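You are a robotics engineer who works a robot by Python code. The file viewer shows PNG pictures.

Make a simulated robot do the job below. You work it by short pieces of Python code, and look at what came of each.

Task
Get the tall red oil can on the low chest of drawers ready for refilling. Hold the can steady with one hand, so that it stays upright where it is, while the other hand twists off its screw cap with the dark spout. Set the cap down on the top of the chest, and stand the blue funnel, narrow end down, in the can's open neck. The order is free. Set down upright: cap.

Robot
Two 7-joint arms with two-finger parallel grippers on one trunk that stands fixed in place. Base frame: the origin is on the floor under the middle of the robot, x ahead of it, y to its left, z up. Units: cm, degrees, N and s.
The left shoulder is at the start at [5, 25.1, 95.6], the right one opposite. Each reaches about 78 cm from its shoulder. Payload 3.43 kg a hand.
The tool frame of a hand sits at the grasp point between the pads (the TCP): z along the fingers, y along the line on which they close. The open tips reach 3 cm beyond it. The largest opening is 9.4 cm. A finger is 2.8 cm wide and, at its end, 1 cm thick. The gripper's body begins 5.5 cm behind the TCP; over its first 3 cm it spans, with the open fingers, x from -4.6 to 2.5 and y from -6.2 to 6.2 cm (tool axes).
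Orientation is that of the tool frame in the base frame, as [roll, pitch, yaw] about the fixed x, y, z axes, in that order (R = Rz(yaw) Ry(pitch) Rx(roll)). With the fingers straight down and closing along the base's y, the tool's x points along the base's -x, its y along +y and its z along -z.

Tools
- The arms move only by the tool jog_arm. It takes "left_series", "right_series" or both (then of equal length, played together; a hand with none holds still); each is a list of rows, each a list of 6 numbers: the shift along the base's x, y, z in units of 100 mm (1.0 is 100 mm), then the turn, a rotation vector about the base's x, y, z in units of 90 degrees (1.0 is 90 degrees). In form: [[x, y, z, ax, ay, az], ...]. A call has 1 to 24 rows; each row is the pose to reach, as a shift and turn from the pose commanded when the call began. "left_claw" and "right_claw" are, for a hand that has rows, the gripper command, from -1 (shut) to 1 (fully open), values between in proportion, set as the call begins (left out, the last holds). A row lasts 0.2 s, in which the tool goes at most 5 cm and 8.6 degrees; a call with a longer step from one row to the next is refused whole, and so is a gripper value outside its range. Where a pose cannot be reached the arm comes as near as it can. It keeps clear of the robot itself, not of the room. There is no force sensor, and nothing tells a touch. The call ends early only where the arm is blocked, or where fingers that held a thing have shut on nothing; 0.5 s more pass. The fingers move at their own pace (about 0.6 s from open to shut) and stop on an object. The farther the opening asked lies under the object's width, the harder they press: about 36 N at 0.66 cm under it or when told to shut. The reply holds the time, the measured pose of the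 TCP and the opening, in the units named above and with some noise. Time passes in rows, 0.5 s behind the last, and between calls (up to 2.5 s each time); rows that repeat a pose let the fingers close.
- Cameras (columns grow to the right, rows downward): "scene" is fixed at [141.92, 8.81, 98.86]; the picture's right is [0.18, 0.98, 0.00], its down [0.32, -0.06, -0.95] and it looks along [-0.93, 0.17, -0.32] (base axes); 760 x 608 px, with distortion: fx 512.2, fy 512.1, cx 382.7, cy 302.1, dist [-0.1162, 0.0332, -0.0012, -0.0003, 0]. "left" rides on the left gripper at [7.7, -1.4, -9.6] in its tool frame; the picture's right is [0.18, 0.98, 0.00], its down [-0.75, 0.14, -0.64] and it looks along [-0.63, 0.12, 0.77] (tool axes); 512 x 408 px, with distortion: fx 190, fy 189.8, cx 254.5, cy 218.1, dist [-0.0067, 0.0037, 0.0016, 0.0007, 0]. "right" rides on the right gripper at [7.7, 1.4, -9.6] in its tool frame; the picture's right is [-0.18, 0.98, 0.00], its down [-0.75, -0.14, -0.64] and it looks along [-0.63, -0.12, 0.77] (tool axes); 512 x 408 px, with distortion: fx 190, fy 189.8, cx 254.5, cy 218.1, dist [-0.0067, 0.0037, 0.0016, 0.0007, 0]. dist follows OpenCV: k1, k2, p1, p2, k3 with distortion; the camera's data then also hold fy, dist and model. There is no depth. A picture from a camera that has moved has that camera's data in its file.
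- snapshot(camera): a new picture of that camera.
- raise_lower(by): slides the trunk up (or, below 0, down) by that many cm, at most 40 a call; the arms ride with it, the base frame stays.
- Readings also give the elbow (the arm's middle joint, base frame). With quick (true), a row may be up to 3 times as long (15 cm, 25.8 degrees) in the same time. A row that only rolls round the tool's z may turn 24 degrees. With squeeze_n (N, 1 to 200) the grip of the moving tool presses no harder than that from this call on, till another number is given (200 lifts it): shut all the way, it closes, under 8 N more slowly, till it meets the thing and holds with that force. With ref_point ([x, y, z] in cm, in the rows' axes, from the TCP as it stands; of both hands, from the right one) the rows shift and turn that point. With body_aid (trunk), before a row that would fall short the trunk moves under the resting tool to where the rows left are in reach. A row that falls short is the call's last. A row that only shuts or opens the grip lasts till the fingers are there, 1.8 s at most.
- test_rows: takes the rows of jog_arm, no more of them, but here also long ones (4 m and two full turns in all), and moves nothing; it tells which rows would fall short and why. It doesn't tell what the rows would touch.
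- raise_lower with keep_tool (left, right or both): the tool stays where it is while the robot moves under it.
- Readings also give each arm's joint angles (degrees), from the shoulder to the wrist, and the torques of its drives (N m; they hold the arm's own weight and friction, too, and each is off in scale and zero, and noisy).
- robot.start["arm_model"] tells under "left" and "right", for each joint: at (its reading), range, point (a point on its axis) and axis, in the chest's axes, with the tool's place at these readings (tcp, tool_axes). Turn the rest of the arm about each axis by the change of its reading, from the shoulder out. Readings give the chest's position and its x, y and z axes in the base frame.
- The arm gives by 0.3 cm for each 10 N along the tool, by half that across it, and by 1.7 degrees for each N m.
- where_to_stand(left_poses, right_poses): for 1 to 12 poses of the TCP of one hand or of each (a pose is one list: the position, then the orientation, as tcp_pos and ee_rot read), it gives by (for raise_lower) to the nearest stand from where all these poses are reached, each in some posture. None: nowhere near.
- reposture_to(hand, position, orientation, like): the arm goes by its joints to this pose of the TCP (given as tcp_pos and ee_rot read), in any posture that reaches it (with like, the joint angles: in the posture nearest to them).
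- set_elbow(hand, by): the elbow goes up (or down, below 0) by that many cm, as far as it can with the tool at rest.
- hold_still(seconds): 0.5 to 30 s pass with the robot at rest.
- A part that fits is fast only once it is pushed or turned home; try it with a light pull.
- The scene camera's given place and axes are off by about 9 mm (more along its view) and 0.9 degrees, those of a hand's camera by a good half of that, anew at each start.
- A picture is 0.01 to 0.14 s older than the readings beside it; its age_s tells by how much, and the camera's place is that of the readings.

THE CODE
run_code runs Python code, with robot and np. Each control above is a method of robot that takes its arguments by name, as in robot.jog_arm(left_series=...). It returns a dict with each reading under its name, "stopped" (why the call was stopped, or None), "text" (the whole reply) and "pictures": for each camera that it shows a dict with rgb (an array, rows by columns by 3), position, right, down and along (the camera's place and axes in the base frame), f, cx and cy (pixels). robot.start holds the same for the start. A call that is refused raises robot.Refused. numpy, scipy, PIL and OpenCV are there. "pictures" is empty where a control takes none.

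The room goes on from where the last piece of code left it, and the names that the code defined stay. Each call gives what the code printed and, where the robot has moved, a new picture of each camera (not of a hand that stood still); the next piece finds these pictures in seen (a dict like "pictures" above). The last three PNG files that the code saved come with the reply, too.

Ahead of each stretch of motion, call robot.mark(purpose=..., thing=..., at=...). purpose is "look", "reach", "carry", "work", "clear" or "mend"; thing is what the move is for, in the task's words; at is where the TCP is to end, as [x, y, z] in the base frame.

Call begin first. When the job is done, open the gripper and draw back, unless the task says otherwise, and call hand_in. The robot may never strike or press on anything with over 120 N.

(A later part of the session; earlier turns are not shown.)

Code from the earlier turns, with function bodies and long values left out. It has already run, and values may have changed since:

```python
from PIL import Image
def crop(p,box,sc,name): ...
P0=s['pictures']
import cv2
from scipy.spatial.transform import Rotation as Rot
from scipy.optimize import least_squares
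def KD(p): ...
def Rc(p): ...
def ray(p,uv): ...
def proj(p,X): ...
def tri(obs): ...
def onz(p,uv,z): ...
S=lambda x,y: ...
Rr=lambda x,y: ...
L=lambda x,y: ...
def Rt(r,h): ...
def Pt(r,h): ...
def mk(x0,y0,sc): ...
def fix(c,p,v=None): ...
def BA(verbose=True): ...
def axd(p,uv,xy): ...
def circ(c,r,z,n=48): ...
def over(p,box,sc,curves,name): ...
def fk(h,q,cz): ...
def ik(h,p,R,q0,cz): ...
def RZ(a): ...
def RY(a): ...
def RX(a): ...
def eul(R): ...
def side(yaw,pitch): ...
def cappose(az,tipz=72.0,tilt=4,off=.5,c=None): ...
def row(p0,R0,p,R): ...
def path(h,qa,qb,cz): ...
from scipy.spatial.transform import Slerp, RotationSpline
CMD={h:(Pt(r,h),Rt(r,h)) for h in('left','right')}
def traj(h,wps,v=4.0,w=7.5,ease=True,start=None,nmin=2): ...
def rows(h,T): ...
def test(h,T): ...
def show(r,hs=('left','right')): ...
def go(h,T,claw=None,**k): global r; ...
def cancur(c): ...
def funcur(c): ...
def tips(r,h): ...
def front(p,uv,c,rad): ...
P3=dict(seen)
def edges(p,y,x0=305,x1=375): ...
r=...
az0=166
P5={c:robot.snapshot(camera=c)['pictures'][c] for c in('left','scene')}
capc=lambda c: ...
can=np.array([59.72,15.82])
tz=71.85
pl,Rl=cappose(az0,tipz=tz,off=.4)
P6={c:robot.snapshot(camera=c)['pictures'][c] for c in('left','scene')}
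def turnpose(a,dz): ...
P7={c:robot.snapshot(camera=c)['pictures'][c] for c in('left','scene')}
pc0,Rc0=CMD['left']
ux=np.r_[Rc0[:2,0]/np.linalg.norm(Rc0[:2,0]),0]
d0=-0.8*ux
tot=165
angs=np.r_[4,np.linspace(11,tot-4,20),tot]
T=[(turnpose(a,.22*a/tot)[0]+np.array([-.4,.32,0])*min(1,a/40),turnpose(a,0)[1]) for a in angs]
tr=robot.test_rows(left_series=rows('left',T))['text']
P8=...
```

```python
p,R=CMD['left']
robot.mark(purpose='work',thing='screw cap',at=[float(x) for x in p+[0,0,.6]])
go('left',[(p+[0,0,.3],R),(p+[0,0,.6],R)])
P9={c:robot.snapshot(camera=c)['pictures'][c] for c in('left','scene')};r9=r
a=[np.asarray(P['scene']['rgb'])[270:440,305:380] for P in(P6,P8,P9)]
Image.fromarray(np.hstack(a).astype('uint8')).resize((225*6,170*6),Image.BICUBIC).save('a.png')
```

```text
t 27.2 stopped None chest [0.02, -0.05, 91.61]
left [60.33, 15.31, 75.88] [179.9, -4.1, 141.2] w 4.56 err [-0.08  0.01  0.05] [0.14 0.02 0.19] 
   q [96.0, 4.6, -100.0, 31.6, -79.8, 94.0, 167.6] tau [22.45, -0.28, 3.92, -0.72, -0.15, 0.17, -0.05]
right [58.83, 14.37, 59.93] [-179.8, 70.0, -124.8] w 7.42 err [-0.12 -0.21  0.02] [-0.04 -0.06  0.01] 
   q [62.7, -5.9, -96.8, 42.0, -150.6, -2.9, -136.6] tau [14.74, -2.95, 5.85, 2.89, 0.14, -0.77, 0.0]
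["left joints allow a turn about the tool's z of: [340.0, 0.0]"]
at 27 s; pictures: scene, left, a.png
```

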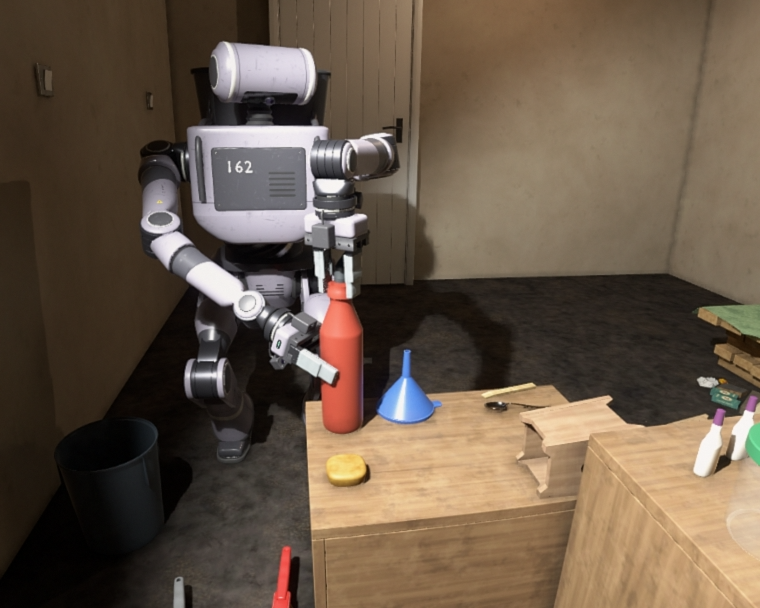

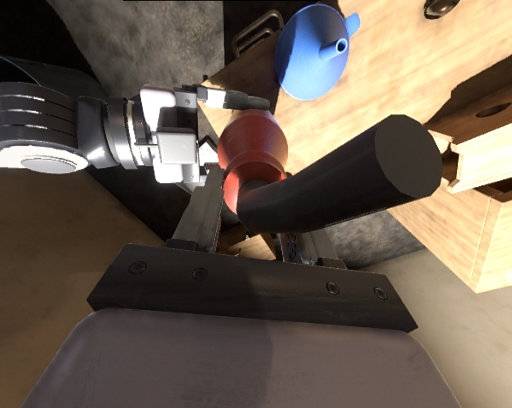

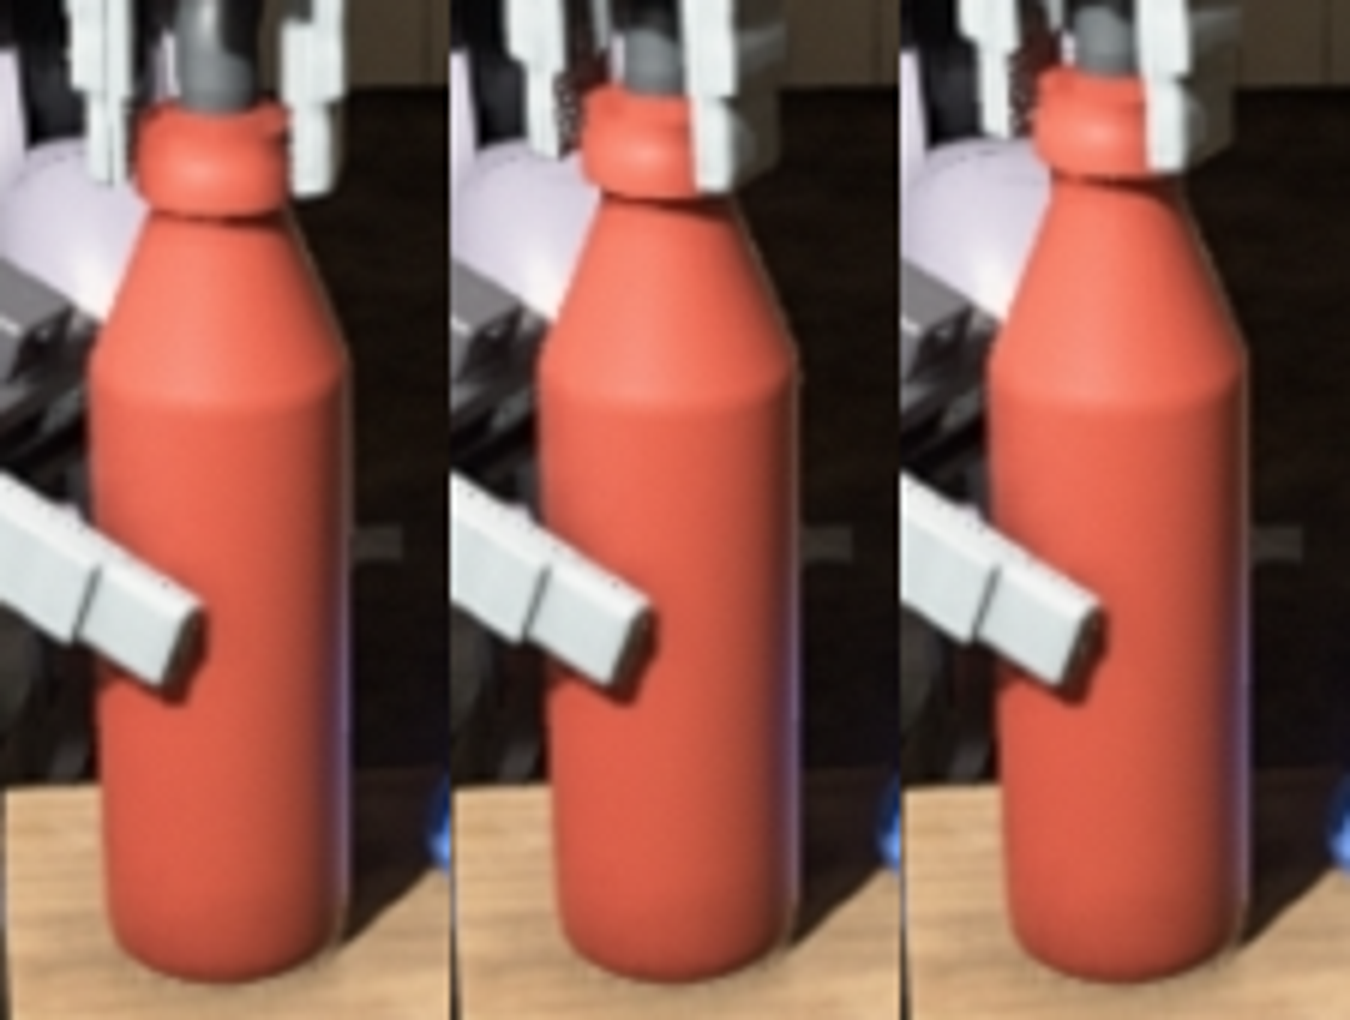

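```python
p,R=CMD['left']
robot.mark(purpose='carry',thing='screw cap',at=[61.6,37.1,50.3])
go('left',traj('left',[(p+[0,0,3.5],R)],v=1.8))
P10={c:robot.snapshot(camera=c)['pictures'][c] for c in('left','scene')};r10=r
over(fix('scene',P10['scene']),(300,235,385,325),12,tips(r,'left'),'a.png')
```

```text
t 28.2 stopped None chest [0.03, -0.05, 91.61]
left [60.39, 15.24, 79.43] [179.9, -4.1, 141.2] w 4.56 err [-0.02 -0.06  0.1 ] [0.14 0.02 0.19] 
   q [99.0, 2.6, -99.2, 27.5, -79.2, 97.8, 165.5] tau [21.98, -0.03, 3.17, -0.66, -0.22, 0.11, 0.05]
right [58.83, 14.37, 59.93] [-179.7, 69.9, -124.8] w 7.42 err [-0.12 -0.21  0.02] [-0.14 -0.03 -0.08] 
   q [62.7, -5.9, -96.7, 42.0, -150.7, -2.9, -136.7] tau [14.64, -2.19, 6.64, 3.17, 0.09, -0.74, 0.02]
["left joints allow a turn about the tool's z of: [330.0, 0.0]"]
at 28 s; pictures: scene, left, a.png
```

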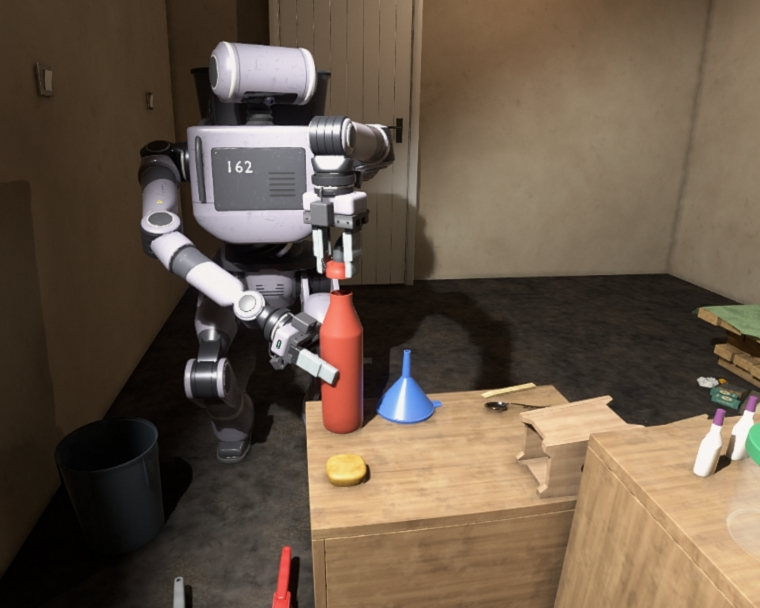

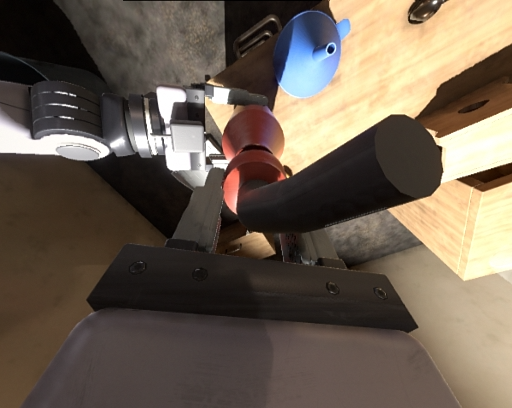

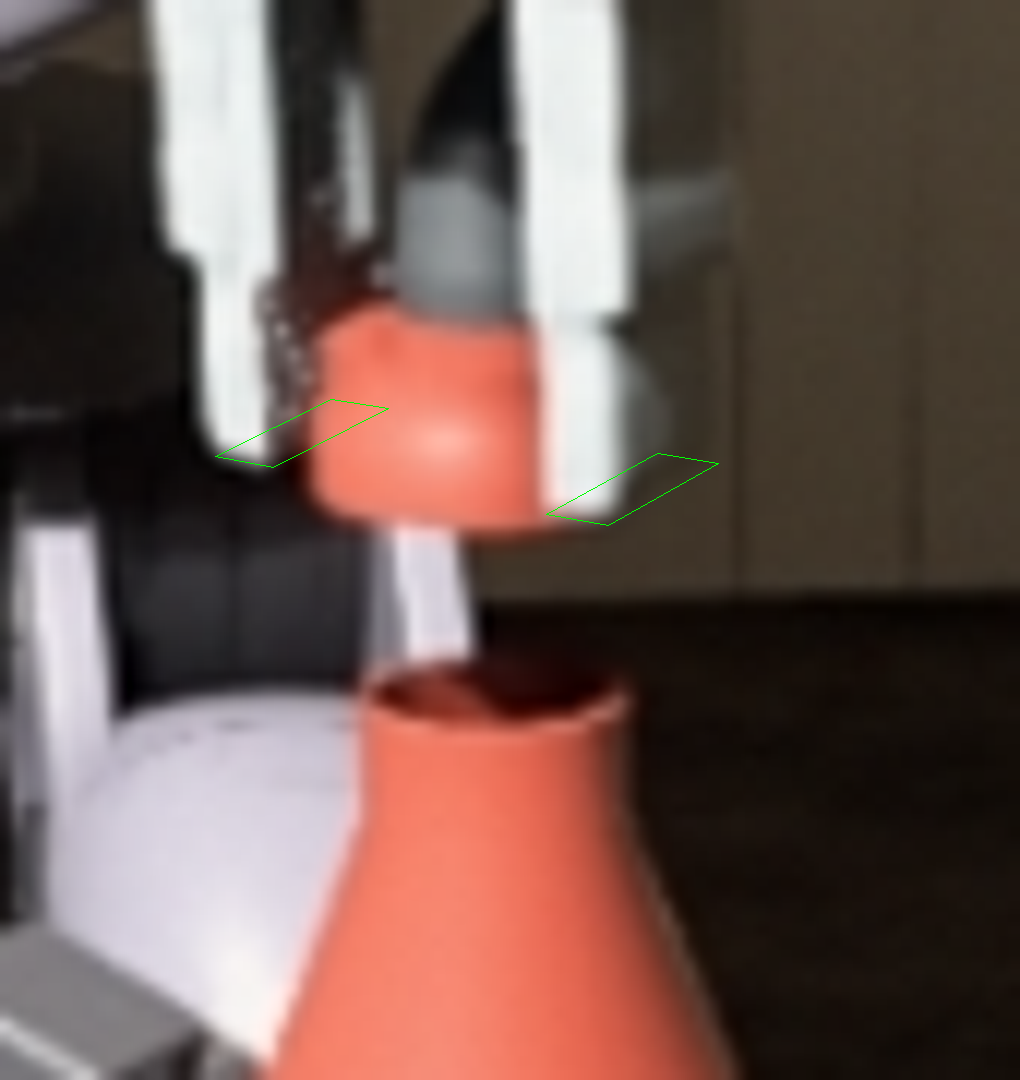

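```python
A10=mk(300,235,12);qs=fix('scene',P10['scene'])
print('neck',axd(qs,A10(362,697),can),axd(qs,A10(630,692),can),'capbottom',front(qs,A10(480,536),np.array([59.75,15.72]),2.3))
p,R=CMD['left'];Rset=RZ(-111)@R;ux=np.r_[Rset[:2,0]/np.linalg.norm(Rset[:2,0]),0]
spot=np.array([62.3,37.5]);pset=np.r_[spot,50.3]-.8*ux
T=traj('left',[(np.array([60.3,22.5,79.3]),RZ(-30)@R),(np.array([61.2,33.,75.5]),RZ(-75)@R),(np.r_[pset[:2],68.],Rset)],w=8)
tr=robot.test_rows(left_series=rows('left',T))['text'];print(len(T),tr)
if 'every row' in tr:
    robot.mark(purpose='carry',thing='screw cap',at=[float(x) for x in pset])
    go('left',T)
    r=robot.raise_lower(by=-12.5,keep_tool='right');print(r['text'])
    CMD['left']=(Pt(r,'left'),Rset)
```

```text
neck (np.float64(1.919011892648505), np.float64(72.83465630786836)) (np.float64(1.879708446819839), np.float64(72.85576744944656)) capbottom [62.03 15.42 75.86]
15 every row is in reach
t 31.8 stopped None chest [0.03, -0.05, 91.61]
left [61.63, 37.13, 67.96] [180.0, -3.9, 29.9] w 4.56 err [ 0.02  0.03 -0.04] [-0.05  0.09 -0.1 ] 
   q [87.8, 29.4, -98.2, 36.6, -86.0, 79.9, 37.2] tau [22.27, 0.11, 4.15, 0.47, -0.23, 0.02, 0.09]
right [58.83, 14.36, 59.93] [-179.7, 69.9, -124.8] w 7.42 err [-0.12 -0.22  0.02] [-0.14 -0.03 -0.08] 
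   q [62.7, -5.9, -96.8, 42.0, -150.6, -2.8, -136.6] tau [14.62, -2.65, 6.38, 2.95, 0.15, -0.88, -0.03]
["left joints allow a turn about the tool's z of: [210.0, -130.0]"]
t: 34.1
left_tcp_pos: [61.58, 37.06, 55.55]
left_ee_rot: [180.0, -3.9, 30.0]
left_grip_width: 4.56
left_joint angles: [88.2, 29.4, -99.3, 36.8, -85.1, 79.6, 37.4]
left_joint torques: [20.74, -0.19, 4.32, -0.33, -0.19, -0.04, -0.02]
left_elbow: [31.74, 38.17, 77.82]
right_tcp_pos: [58.81, 14.37, 59.95]
right_ee_rot: [-179.6, 69.9, -124.7]
right_grip_width: 7.42
right_joint angles: [79.1, 2.3, -98.9, 64.3, -144.0, 10.8, -129.7]
right_joint torques: [15.15, -0.84, 9.75, 1.4, -0.2, -1.03, 0.0]
right_elbow: [34.38, -24.33, 73.11]
trunk travel left (down, up): [-0.7, 42.5]
chest position: [-0.05, 0.04, 79.15]
chest axes: [[1.0, 0.0, -0.0001], [0.0, 1.0, 0.0], [0.0001, 0.0, 1.0]]
at 34 s; pictures: scene, left
```

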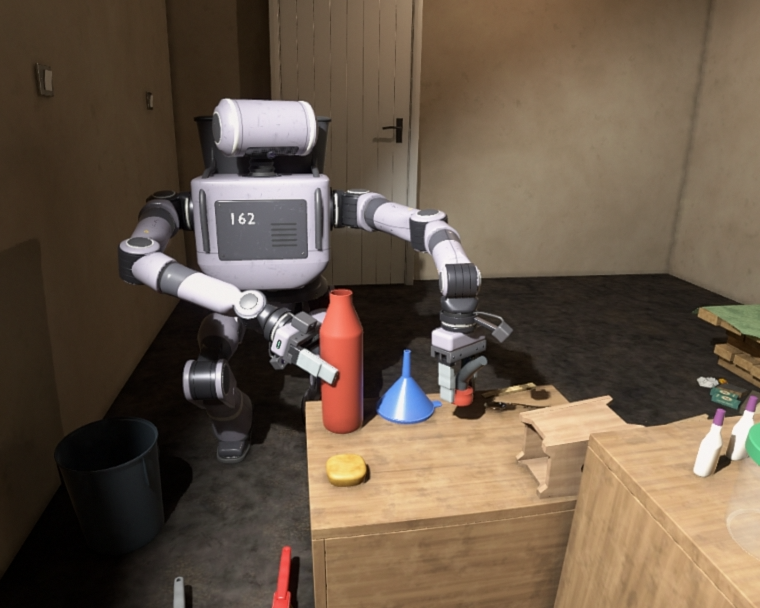

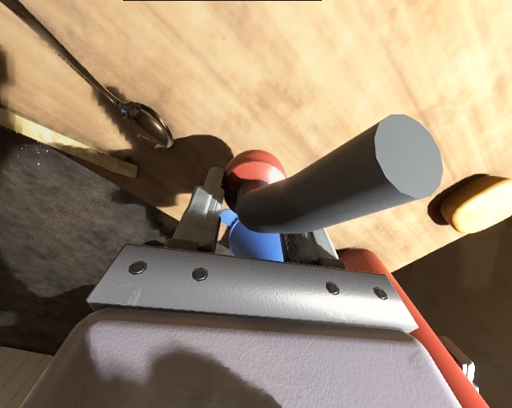

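```python
P11=dict(seen);r11=r
crop(P11['left'],(90,80,300,270),6,'a.png')
over(fix('scene',P11['scene']),(400,320,530,450),9,tips(r,'left')+[circ(spot,2.3,46.7),circ(spot,2.3,52.0),circ(spot,2.3,54.1)],'b.png')
def ortho(p,z,x0=60,x1=74,y0=27,y1=42,st=.1):
    gx,gy=np.meshgrid(np.arange(x0,x1,st),np.arange(y0,y1,st));uv=proj(p,np.c_[gx.ravel(),gy.ravel(),np.full(gx.size,z)]).astype('float32')
    return cv2.remap(np.asarray(p['rgb']).astype('float32'),uv[:,0].reshape(gx.shape),uv[:,1].reshape(gx.shape),cv2.INTER_LINEAR)
ims=[ortho(fix(c,P[c]),46.7,48,80,25,62,.08) for c,P in(('left',P11),('left',P5),('scene',P0))]
Image.fromarray(np.hstack(ims).astype('uint8')).save('c.png')
```

```text
at 34 s; pictures: a.png, b.png, c.png
```

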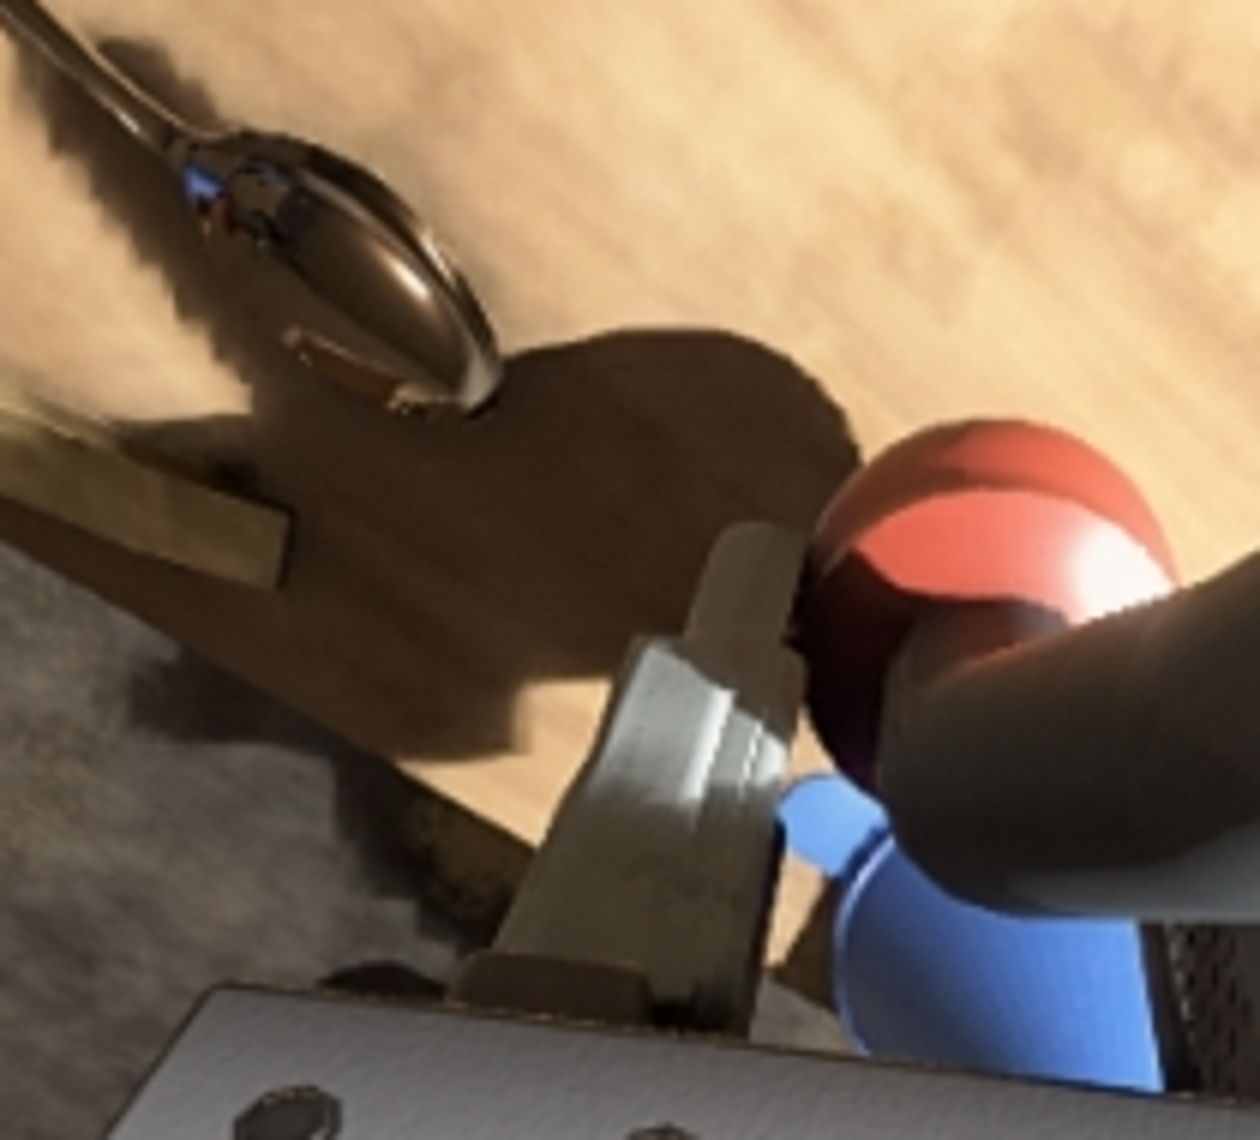

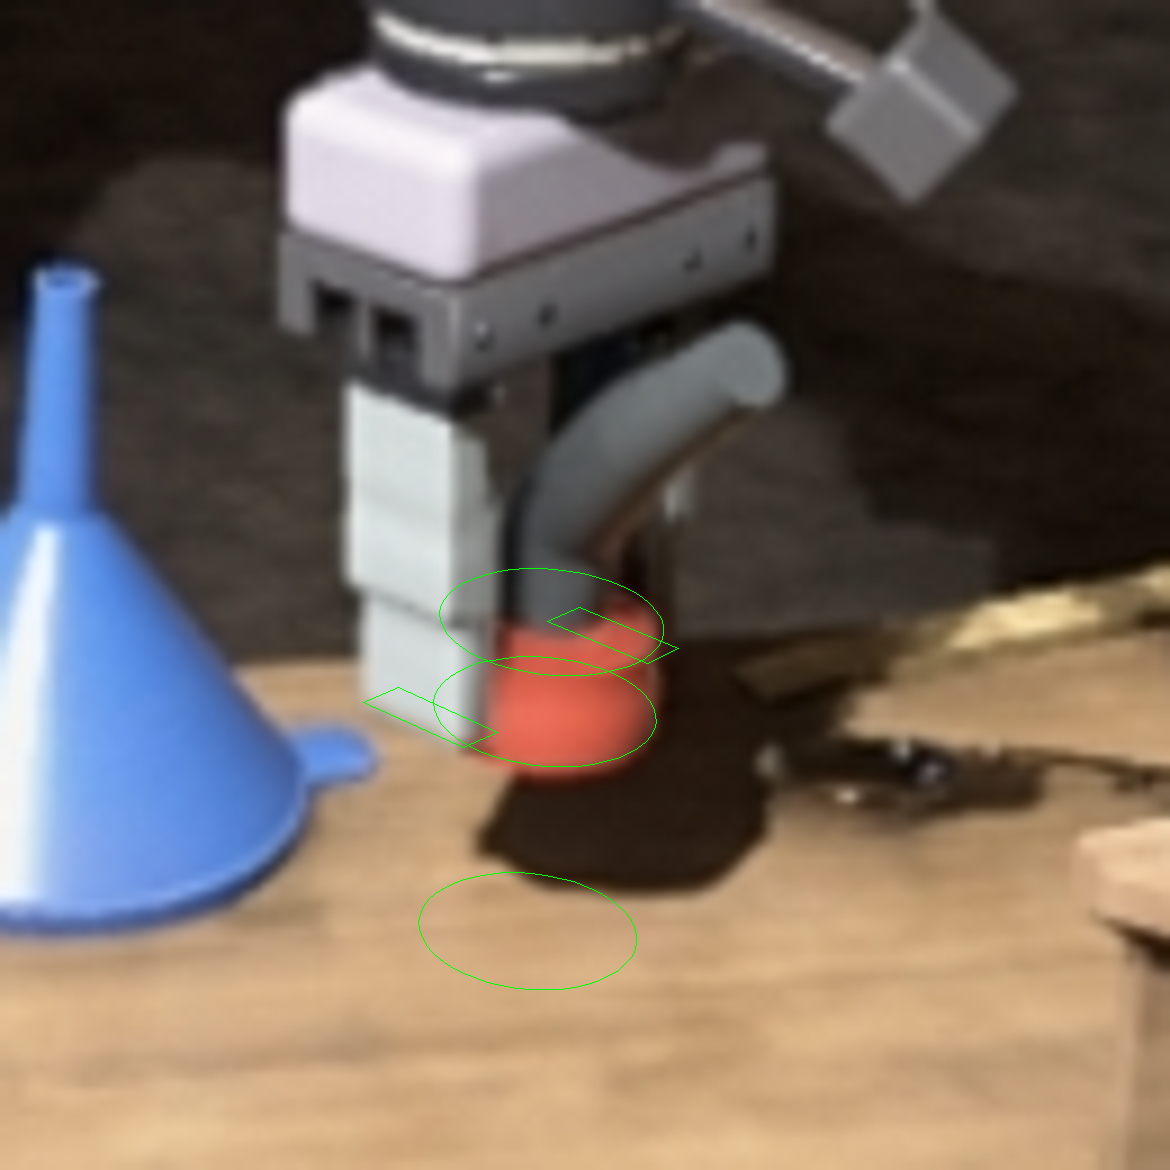

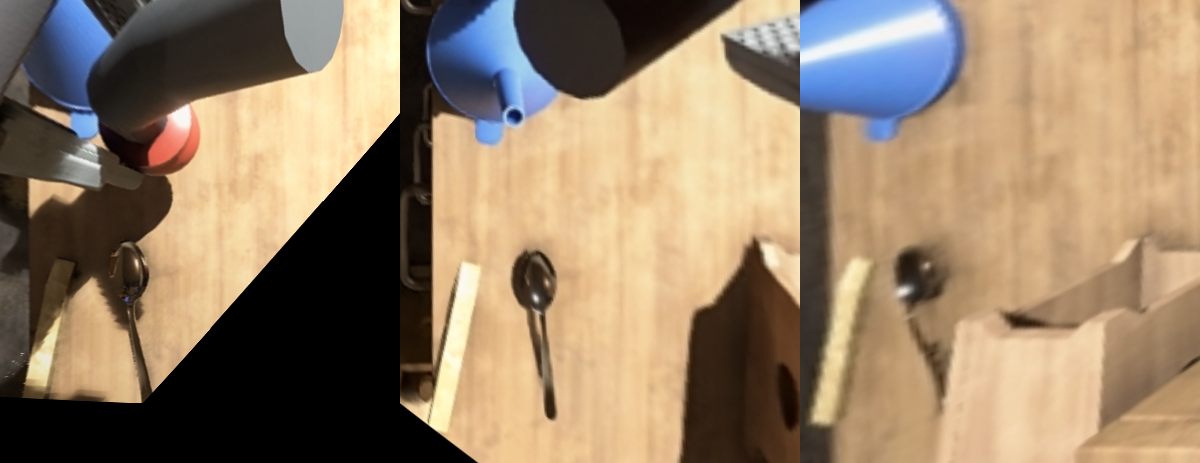

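```python
def hp(a):
    g=a.mean(2);g=cv2.GaussianBlur(g,(0,0),2)-cv2.GaussianBlur(g,(0,0),12);return (g-g.mean())/g.std()
for (c1,Pa),(c2,Pb) in[(('left',P11),('left',P5)),(('left',P11),('scene',P0)),(('left',P5),('scene',P0)),(('left',P11),('left',P7)),(('left',P5),('left',P7))]:
    zs=np.arange(45.8,47.9,.1);cc=[(hp(ortho(fix(c1,Pa[c1]),z,63,71,37,44))*hp(ortho(fix(c2,Pb[c2]),z,63,71,37,44))).mean() for z in zs];print(c1,c2,zs[np.argmax(cc)],max(cc))
B11=mk(400,320,9);A11=mk(90,80,6);ql=fix('left',P11['left']);qs=fix('scene',P11['scene'])
sp,e=tri([(ql,(408,155.5)),(qs,B11(748,366))]);print('spout tip',sp,e,np.linalg.norm(sp[:2]-spot))
def fitc(obs,rad,x0):
    def f(v): return [np.linalg.norm(onz(p,uv,v[2])[:2]-v[:2])-rad for p,uv in obs]
    o=least_squares(f,x0);return o.x,o.fun
print('bottom',fitc([(ql,A11(*u)) for u in[(830,500),(870,455),(930,425),(990,418),(1060,430),(1120,470),(1160,525)]]+[(qs,B11(*u)) for u in[(490,768),(555,780),(620,768),(655,735)]],2.3,[62.3,37.5,52]))
print('top',fitc([(ql,A11(*u)) for u in[(858,545),(900,510),(950,493),(1010,489),(1070,500),(1130,530),(1170,580)]],2.25,[62.3,37.5,54]))
```

```text
left left 47.000000000000014 0.70563465
left scene 47.000000000000014 0.71176445
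left scene 46.90000000000001 0.9221647
left left 47.30000000000002 0.6989458
left left 46.90000000000001 0.9790866
spout tip [68.21 38.93 62.56] [array([0.04, 0.38]), array([0.03, 0.02])] 6.082105013888305
bottom (array([62.52, 37.45, 51.84]), array([ 0.08,  0.05,  0.01, -0.03, -0.01,  0.  ,  0.08,  0.02,  0.03, -0.06, -0.03]))
top (array([62.54, 37.39, 54.17]), array([-0.02,  0.02,  0.01, -0.02, -0.01,  0.02, -0.01]))
at 34 s; pictures: none, as the robot has not moved
```

```python
p,R=CMD['left'];pset=np.r_[p[:2],50.48]
robot.mark(purpose='carry',thing='screw cap',at=[float(x) for x in pset])
T=[(np.r_[p[:2],z],R) for z in(54.6,53.0,51.7,51.0,50.65,50.48)]
test('left',T)
go('left',T)
P12={c:robot.snapshot(camera=c)['pictures'][c] for c in('left','scene')};r12=r
over(fix('scene',P12['scene']),(400,330,530,450),9,tips(r,'left')+[circ([62.52,37.45],2.3,46.95)],'b.png')
crop(P12['left'],(90,80,300,270),6,'a.png')
```

```text
6 every row is in reach
t 35.7 stopped None chest [-0.07, 0.04, 79.16]
left [61.62, 37.19, 50.47] [180.0, -3.9, 30.0] w 4.56 err [ 0.04  0.13 -0.01] [-0.05  0.09  0.  ] 
   q [82.5, 26.4, -99.0, 30.8, -85.1, 74.7, 34.7] tau [20.65, 0.27, 3.48, 0.13, -0.22, 0.0, 0.06]
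right [58.81, 14.35, 59.93] [-179.7, 70.0, -124.8] w 7.42 err [-0.14 -0.23  0.02] [-0.06 -0.08 -0.08] 
   q [79.0, 2.4, -98.8, 64.2, -144.0, 10.8, -129.7] tau [14.53, -1.02, 8.09, 2.53, 0.02, -0.73, 0.02]
["left joints allow a turn about the tool's z of: [200.0, -130.0]"]
at 36 s; pictures: scene, left, b.png, a.png
```

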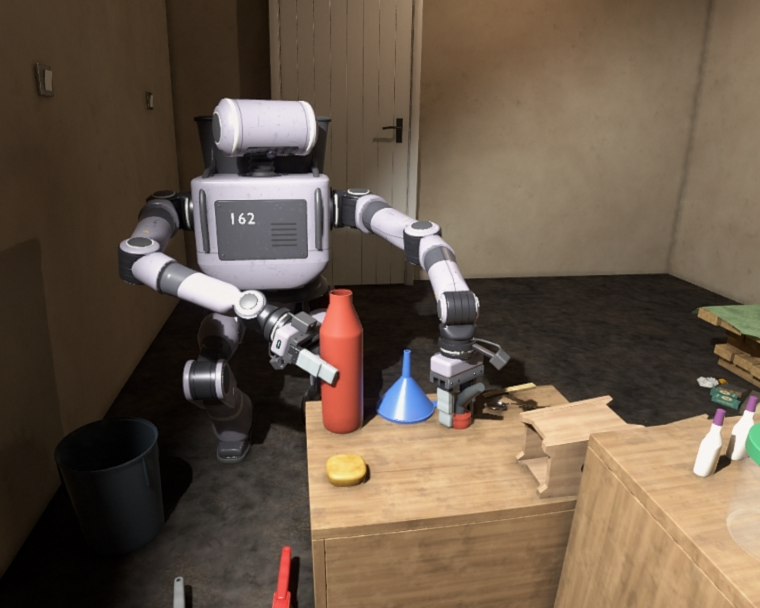

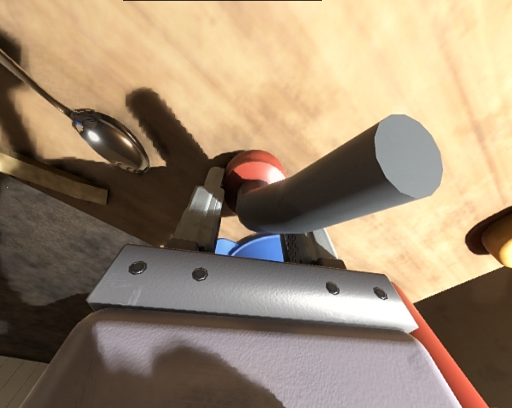

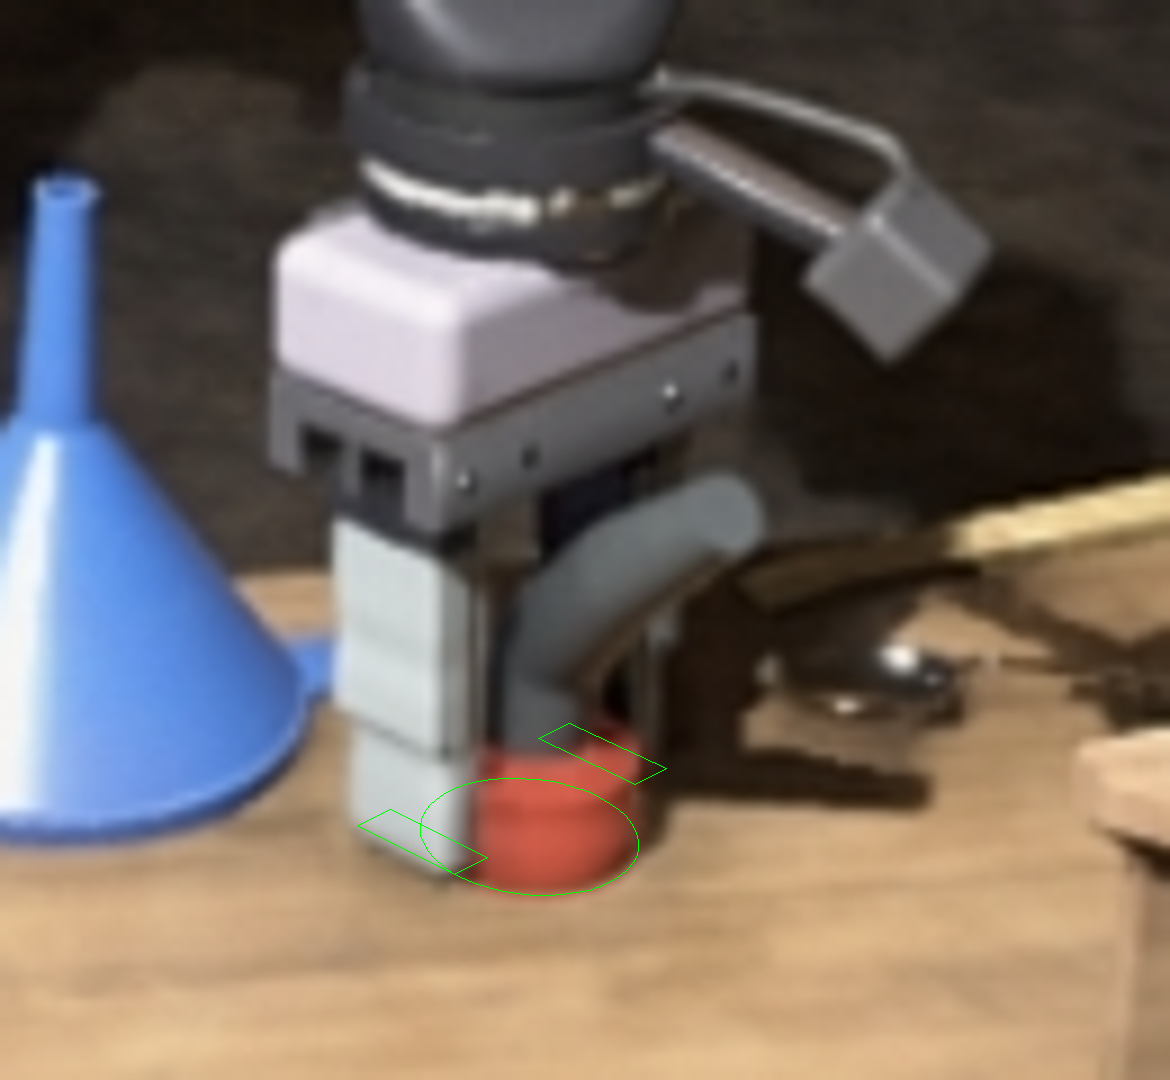

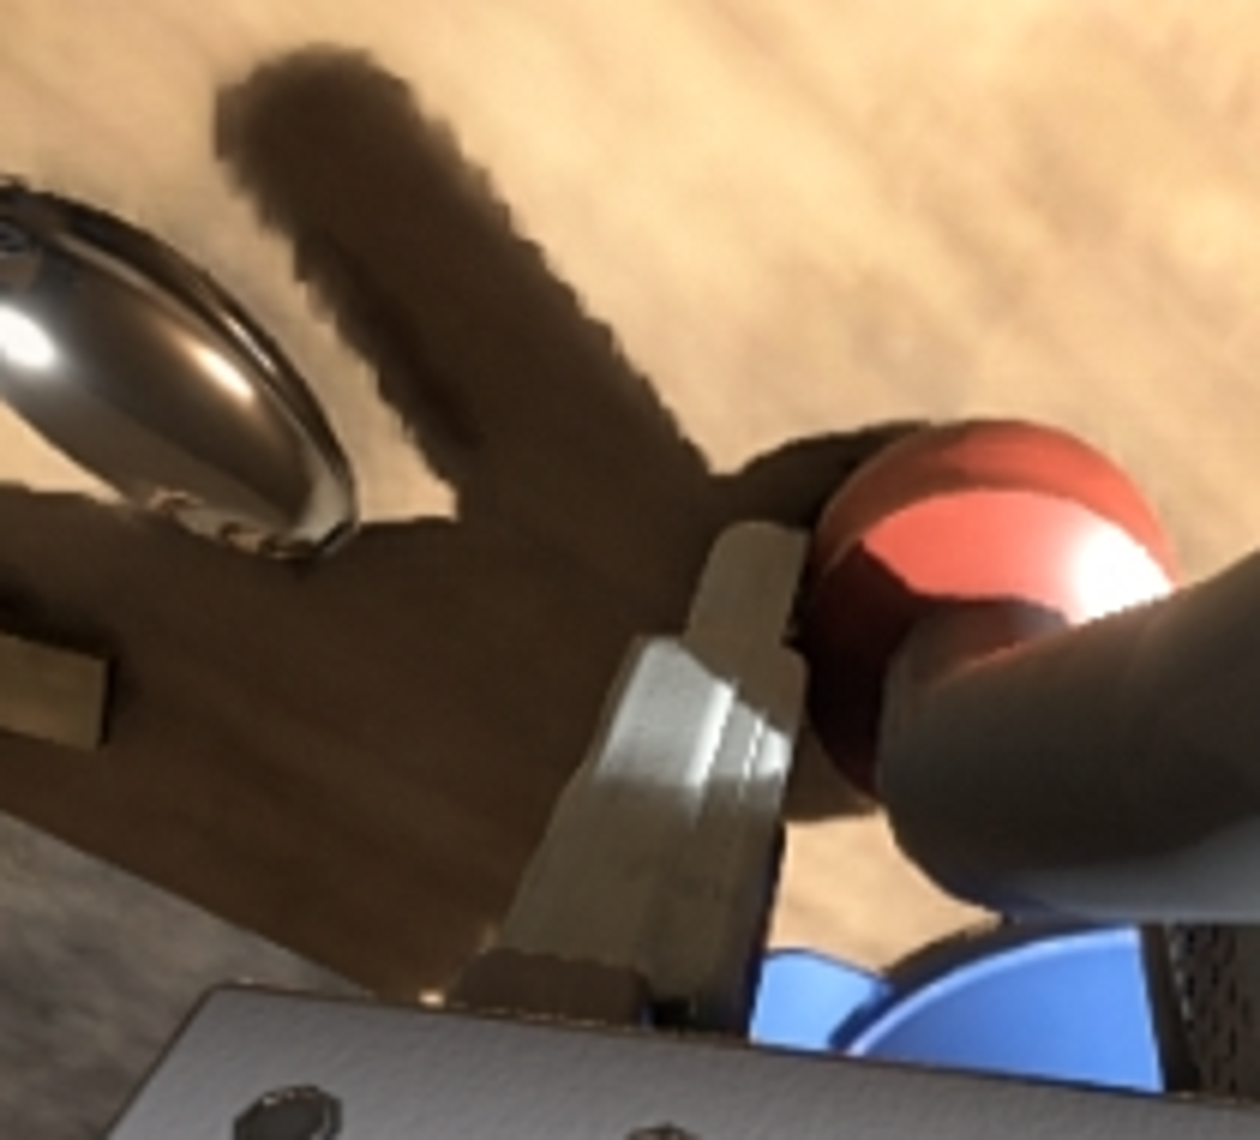

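```python
p,R=CMD['left']
robot.mark(purpose='carry',thing='screw cap',at=[float(x) for x in p-[0,0,.2]])
go('left',[(p-[0,0,.2],R)])
P13={c:robot.snapshot(camera=c)['pictures'][c] for c in('left','scene')};r13=r
print(np.mean([robot.snapshot(camera='left')['left_joint torques'] for i in range(5)],0))
crop(P13['left'],(90,80,300,270),6,'a.png')
```

```text
t 36.3 stopped None chest [-0.09, 0.02, 79.17]
left [61.63, 37.17, 50.46] [179.9, -4.2, 30.0] w 4.56 err [0.05 0.11 0.18] [ 0.01 -0.22 -0.01] 
   q [82.4, 26.6, -99.0, 31.4, -85.3, 74.3, 35.1] tau [18.04, 1.49, 2.8, 0.22, -0.2, 0.08, 0.07]
right [58.8, 14.34, 59.93] [-179.7, 70.1, -124.8] w 7.42 err [-0.15 -0.24  0.02] [ 0.02 -0.14 -0.08] 
   q [78.9, 2.3, -98.8, 64.2, -144.1, 10.8, -129.8] tau [14.83, -1.4, 8.24, 1.72, -0.1, -0.8, 0.05]
["left joints allow a turn about the tool's z of: [200.0, -130.0]"]
Traceback (most recent call last):
  File "code29", line 6, in <module>
    print(np.mean([robot.snapshot(camera='left')['left_joint torques'] for i in range(5)],0))
                   ~~~~~~~~~~~~~~~~~~~~~~~~~~~~~^^^^^^^^^^^^^^^^^^^^^^
KeyError: 'left_joint torques'
at 36 s; pictures: scene
```

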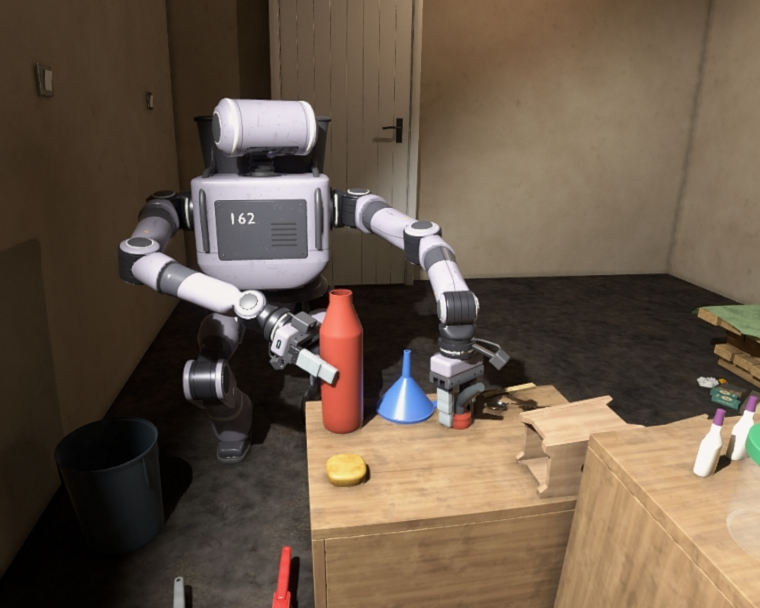

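```python
def rows(h,T):
    out=[];prev=np.zeros(3)
    for p,R in T:
        x=np.array(row(*CMD[h],p,R));v=x[3:];n=np.linalg.norm(v)
        if n>1e-6:
            v2=v-4*v/n
            if np.linalg.norm(v2-prev)<np.linalg.norm(v-prev): v=v2
        prev=v;out.append([float(a) for a in np.r_[x[:3],v]])
    return out
fun=np.array([55.8,28.55]);ZO=1.6
def up(yaw,pitch=0): return side(yaw,pitch)@RZ(180)
def sl(A,B,t): return Slerp([0,1],Rot.from_matrix([A,B]))(t).as_matrix()
p,R=CMD['left']
def plan(y1,y2,sg):
    R1=up(y1);g=np.r_[fun,55.55]-ZO*R1[:,2];pre=g-5.5*R1[:,2]+[0,0,.8]
    W=[(p+[-.4,0,6.5],R),(np.array([55,38,62.]),sl(R,R1,.35)),(np.array([51,36,60.]),sl(R,R1,.7)),(pre,R1),(g,R1),(g+[-1,1,12],R1)]
    R2=side(y2,0);ins=np.r_[can,78.5]-ZO*R2[:,2]
    for t in np.linspace(0,1,9)[1:]:
        W.append(((g+[-1,1,12])*(1-t)+t*np.array([56,24,81]),up(y1+(y2-y1)*t)@RZ(sg*180*t)))
    W+=[(ins,R2),(ins-[0,0,4],R2)]
    return W
for y1,y2 in[(0,-35),(-20,-40),(-40,-50),(-60,-70),(0,-10)]:
    for sg in(1,-1):
        try: print(y1,y2,sg,robot.test_rows(left_series=rows('left',plan(y1,y2,sg)))['text'][:170])
        except robot.Refused as e: print(e)
```

```text
0 -35 1 left hand would fall short: row 3, 4, 5, 6, 7, 8, 9, 10, 11, 12, 13, 14, 15, 16 (row 3: joint 5 at its end (1 is at the shoulder); short by 0.8 cm and 5.0 degrees; anothe
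0 -35 -1 left hand would fall short: row 3, 4, 5, 6, 7, 16 (row 3: joint 5 at its end (1 is at the shoulder); short by 0.8 cm and 5.0 degrees; another posture of the arm reaches t
-20 -40 1 every row is in reach
-20 -40 -1 every row is in reach
-40 -50 1 every row is in reach
-40 -50 -1 every row is in reach
-60 -70 1 left hand would fall short: row 12, 13, 14, 15, 16 (row 12: joint 7 at its end (1 is at the shoulder); short by 1.3 cm and 16.0 degrees; another posture of the arm reache
-60 -70 -1 every row is in reach
0 -10 1 left hand would fall short: row 3, 4, 5, 6, 7, 8, 9, 10, 11, 12, 13, 14, 15, 16 (row 3: joint 5 at its end (1 is at the shoulder); short by 0.8 cm and 5.0 degrees; anothe
0 -10 -1 left hand would fall short: row 3, 4, 5, 6, 7, 8, 9, 10, 11, 12, 13, 15, 16 (row 3: joint 5 at its end (1 is at the shoulder); short by 0.8 cm and 5.0 degrees; another po
at 36 s; pictures: scene
```

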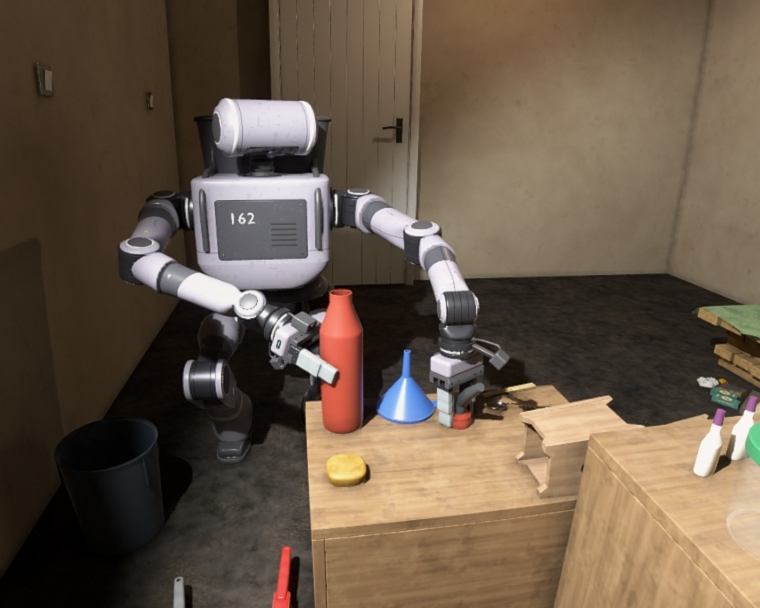

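```python
from scipy.spatial import cKDTree
def boxd(X,lo,hi):
    lo=np.array(lo);hi=np.array(hi);return np.linalg.norm(np.maximum(0,np.maximum(lo-X,X-hi)),axis=1)
def handboxes(w,sgn=-1): return [([-1.5,w/2,-5.5],[1.5,w/2+1.6,3]),([-1.5,-w/2-1.6,-5.5],[1.5,-w/2,3]),([-2.4,-5.3,-11],[2.3,5.3,-5.5]),([-4.6,-1.8,-10],[-2,1.8,-5.5]),([-3.8,-3.8,-24],[3.8,3.8,-11]),([6.3,sgn*1.4-1.8,-12.8],[10.8,sgn*1.4+1.8,-8.6])]
def hd(p,R,w,X,sgn=-1):
    Y=(X-p)@R;return min(boxd(Y,*b).min() for b in handboxes(w,sgn))
def rev(c,prof):
    z=np.arange(prof[0][0],prof[-1][0]+.01,.3);rr=np.interp(z,*np.array(prof).T);return np.vstack([circ(c,a,b,36) for a,b in zip(rr,z)])
FUN=np.vstack([rev(fun,[(46.8,5.7),(47.3,5.7),(54.05,.92),(59.4,.7)]),[[54.9,36.2,46.9]]])
CAN=rev(can,[(46.8,3.8),(66.1,3.8),(70.9,1.9),(72.9,1.9)])
capxy=np.array([62.55,37.55]);u=np.array([5.68,1.5]);u/=np.linalg.norm(u)
sph=np.random.default_rng(0).normal(size=(150,3));sph/=np.linalg.norm(sph,axis=1)[:,None]
prof=np.array([(0,73.5),(0.08,76.1),(.9,77.5),(2.15,78.9),(3.65,80.3),(5.1,81.45),(5.8,82.05)])
CAP=np.vstack([rev(capxy,[(46.8,2.35),(49,2.35)])]+[np.r_[capxy+u*np.interp(z,prof[:,1],prof[:,0]),z-24.55]+1.05*sph for z in np.arange(73.5,82.1,.3)])
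R1=up(-35);g=np.r_[fun,55.55]-ZO*R1[:,2];pre=g-5*R1[:,2]+[0,0,.5]
T=traj('left',[(p+[-.6,-.1,4.5],R),(np.array([56.5,38,58.5]),sl(R,R1,.3)),(np.array([52,36,58.]),sl(R,R1,.68)),(pre,R1)],v=3,w=8)
for a,b in T: print(a,*['%.1f'%hd(a,b,6.4,X) for X in(FUN,CAP,CAN)])
test('left',T+[(g,R1)]);print([hd(g,R1,4,X) for X in(FUN,CAP,CAN)])
```

```text
[61.45 37.   51.99] 2.7 0.8 11.3
[61.02 36.96 54.67] 3.9 1.8 11.2
[60.24 37.1  56.12] 4.3 1.9 11.5
[59.07 37.45 57.32] 4.2 2.6 12.2
[57.77 37.81 58.15] 3.8 3.8 13.1
[56.6 38.  58.5] 3.7 5.0 13.3
[55.59 37.91 58.48] 3.3 6.0 13.3
[54.58 37.61 58.42] 2.9 6.3 13.1
[53.62 37.18 58.32] 2.6 6.7 12.8
[52.78 36.66 58.19] 2.2 7.0 12.4
[52.11 36.11 58.03] 2.0 7.2 12.1
[51.6  35.51 57.81] 2.3 7.1 11.8
[51.14 34.75 57.43] 2.8 6.9 11.5
[50.76 33.85 56.93] 3.1 6.9 11.2
[50.48 32.86 56.36] 3.5 7.0 10.9
[50.39 32.34 56.05] 3.5 7.2 10.7
17 every row is in reach
[np.float64(0.8984299295122729), np.float64(7.064547782140699), np.float64(6.422655922669159)]
at 36 s; pictures: scene
```

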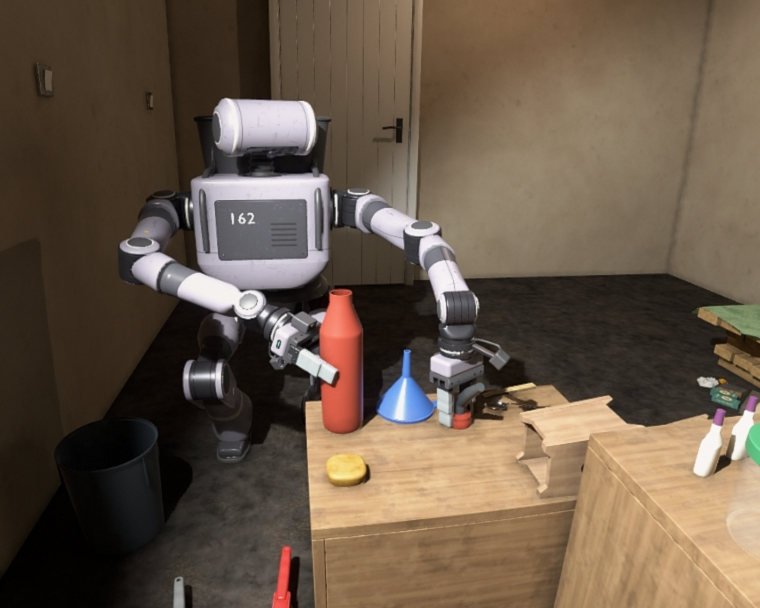

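```python
robot.mark(purpose='clear',thing='screw cap',at=[float(x) for x in CMD['left'][0]])
go('left',[CMD['left']],claw=0.36)
Pa=robot.snapshot(camera='scene')['pictures']['scene']
dif=np.abs(np.asarray(Pa['rgb'])[378:395,476:490].astype(float)-np.asarray(P13['scene']['rgb'])[378:395,476:490]).mean();print('spout change',dif)
if dif<12 and r['left_grip_width']>6:
    robot.mark(purpose='reach',thing='blue funnel',at=[float(x) for x in g])
    go('left',T)
    P14={c:robot.snapshot(camera=c)['pictures'][c] for c in('left','scene','right')};r14=r
    fc=lambda c:[circ(c,5.7,47.0),circ(c,.92,54.05),circ(c,.7,59.4)]
    over(fix('left',P14['left']),(150,90,350,290),6,fc(fun)+tips(r,'left'),'a.png')
    over(fix('scene',P14['scene']),(360,310,520,450),7,fc(fun)+tips(r,'left'),'b.png')
    over(fix('right',P14['right']),(280,40,512,220),5,fc(fun)+tips(r,'left'),'c.png')
```

```text
t 37.0 stopped None chest [-0.07, 0.04, 79.15]
left [61.57, 37.29, 50.12] [180.0, -4.2, 30.0] w 6.36 err [-0.01  0.23 -0.16] [ 0.1  -0.17  0.  ] 
   q [82.2, 27.0, -99.2, 32.1, -85.4, 74.0, 35.5] tau [21.27, 0.6, 3.96, 0.06, -0.2, -0.01, 0.05]
right [58.81, 14.36, 59.93] [-179.6, 69.8, -124.7] w 7.42 err [-0.14 -0.22  0.02] [-0.24  0.   -0.08] 
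   q [79.0, 2.3, -98.9, 64.2, -144.0, 10.8, -129.7] tau [14.77, -1.09, 8.21, 1.72, -0.01, -0.79, -0.05]
["left joints allow a turn about the tool's z of: [200.0, -130.0]"]
spout change 3.1736694677871147
t 41.2 stopped None chest [-0.07, 0.04, 79.16]
left [50.4, 32.4, 55.98] [10.6, -89.9, 134.4] w 6.36 err [ 0.01  0.06 -0.07] [-0.07 -0.07  0.  ] 
   q [6.8, 62.2, -29.5, 96.5, -165.0, -22.0, 41.9] tau [9.21, 10.35, 6.22, 4.05, 0.01, -0.53, 0.0]
right [58.81, 14.34, 59.93] [-179.8, 69.8, -124.9] w 7.42 err [-0.14 -0.24  0.02] [-0.2   0.06 -0.09] 
   q [79.1, 2.4, -98.9, 64.2, -143.9, 10.8, -129.7] tau [15.12, -0.68, 7.86, 1.53, 0.09, -0.62, -0.01]
["left joints allow a turn about the tool's z of: [210.0, -160.0]"]
at 41 s; pictures: scene, left, a.png, b.png, c.png
```

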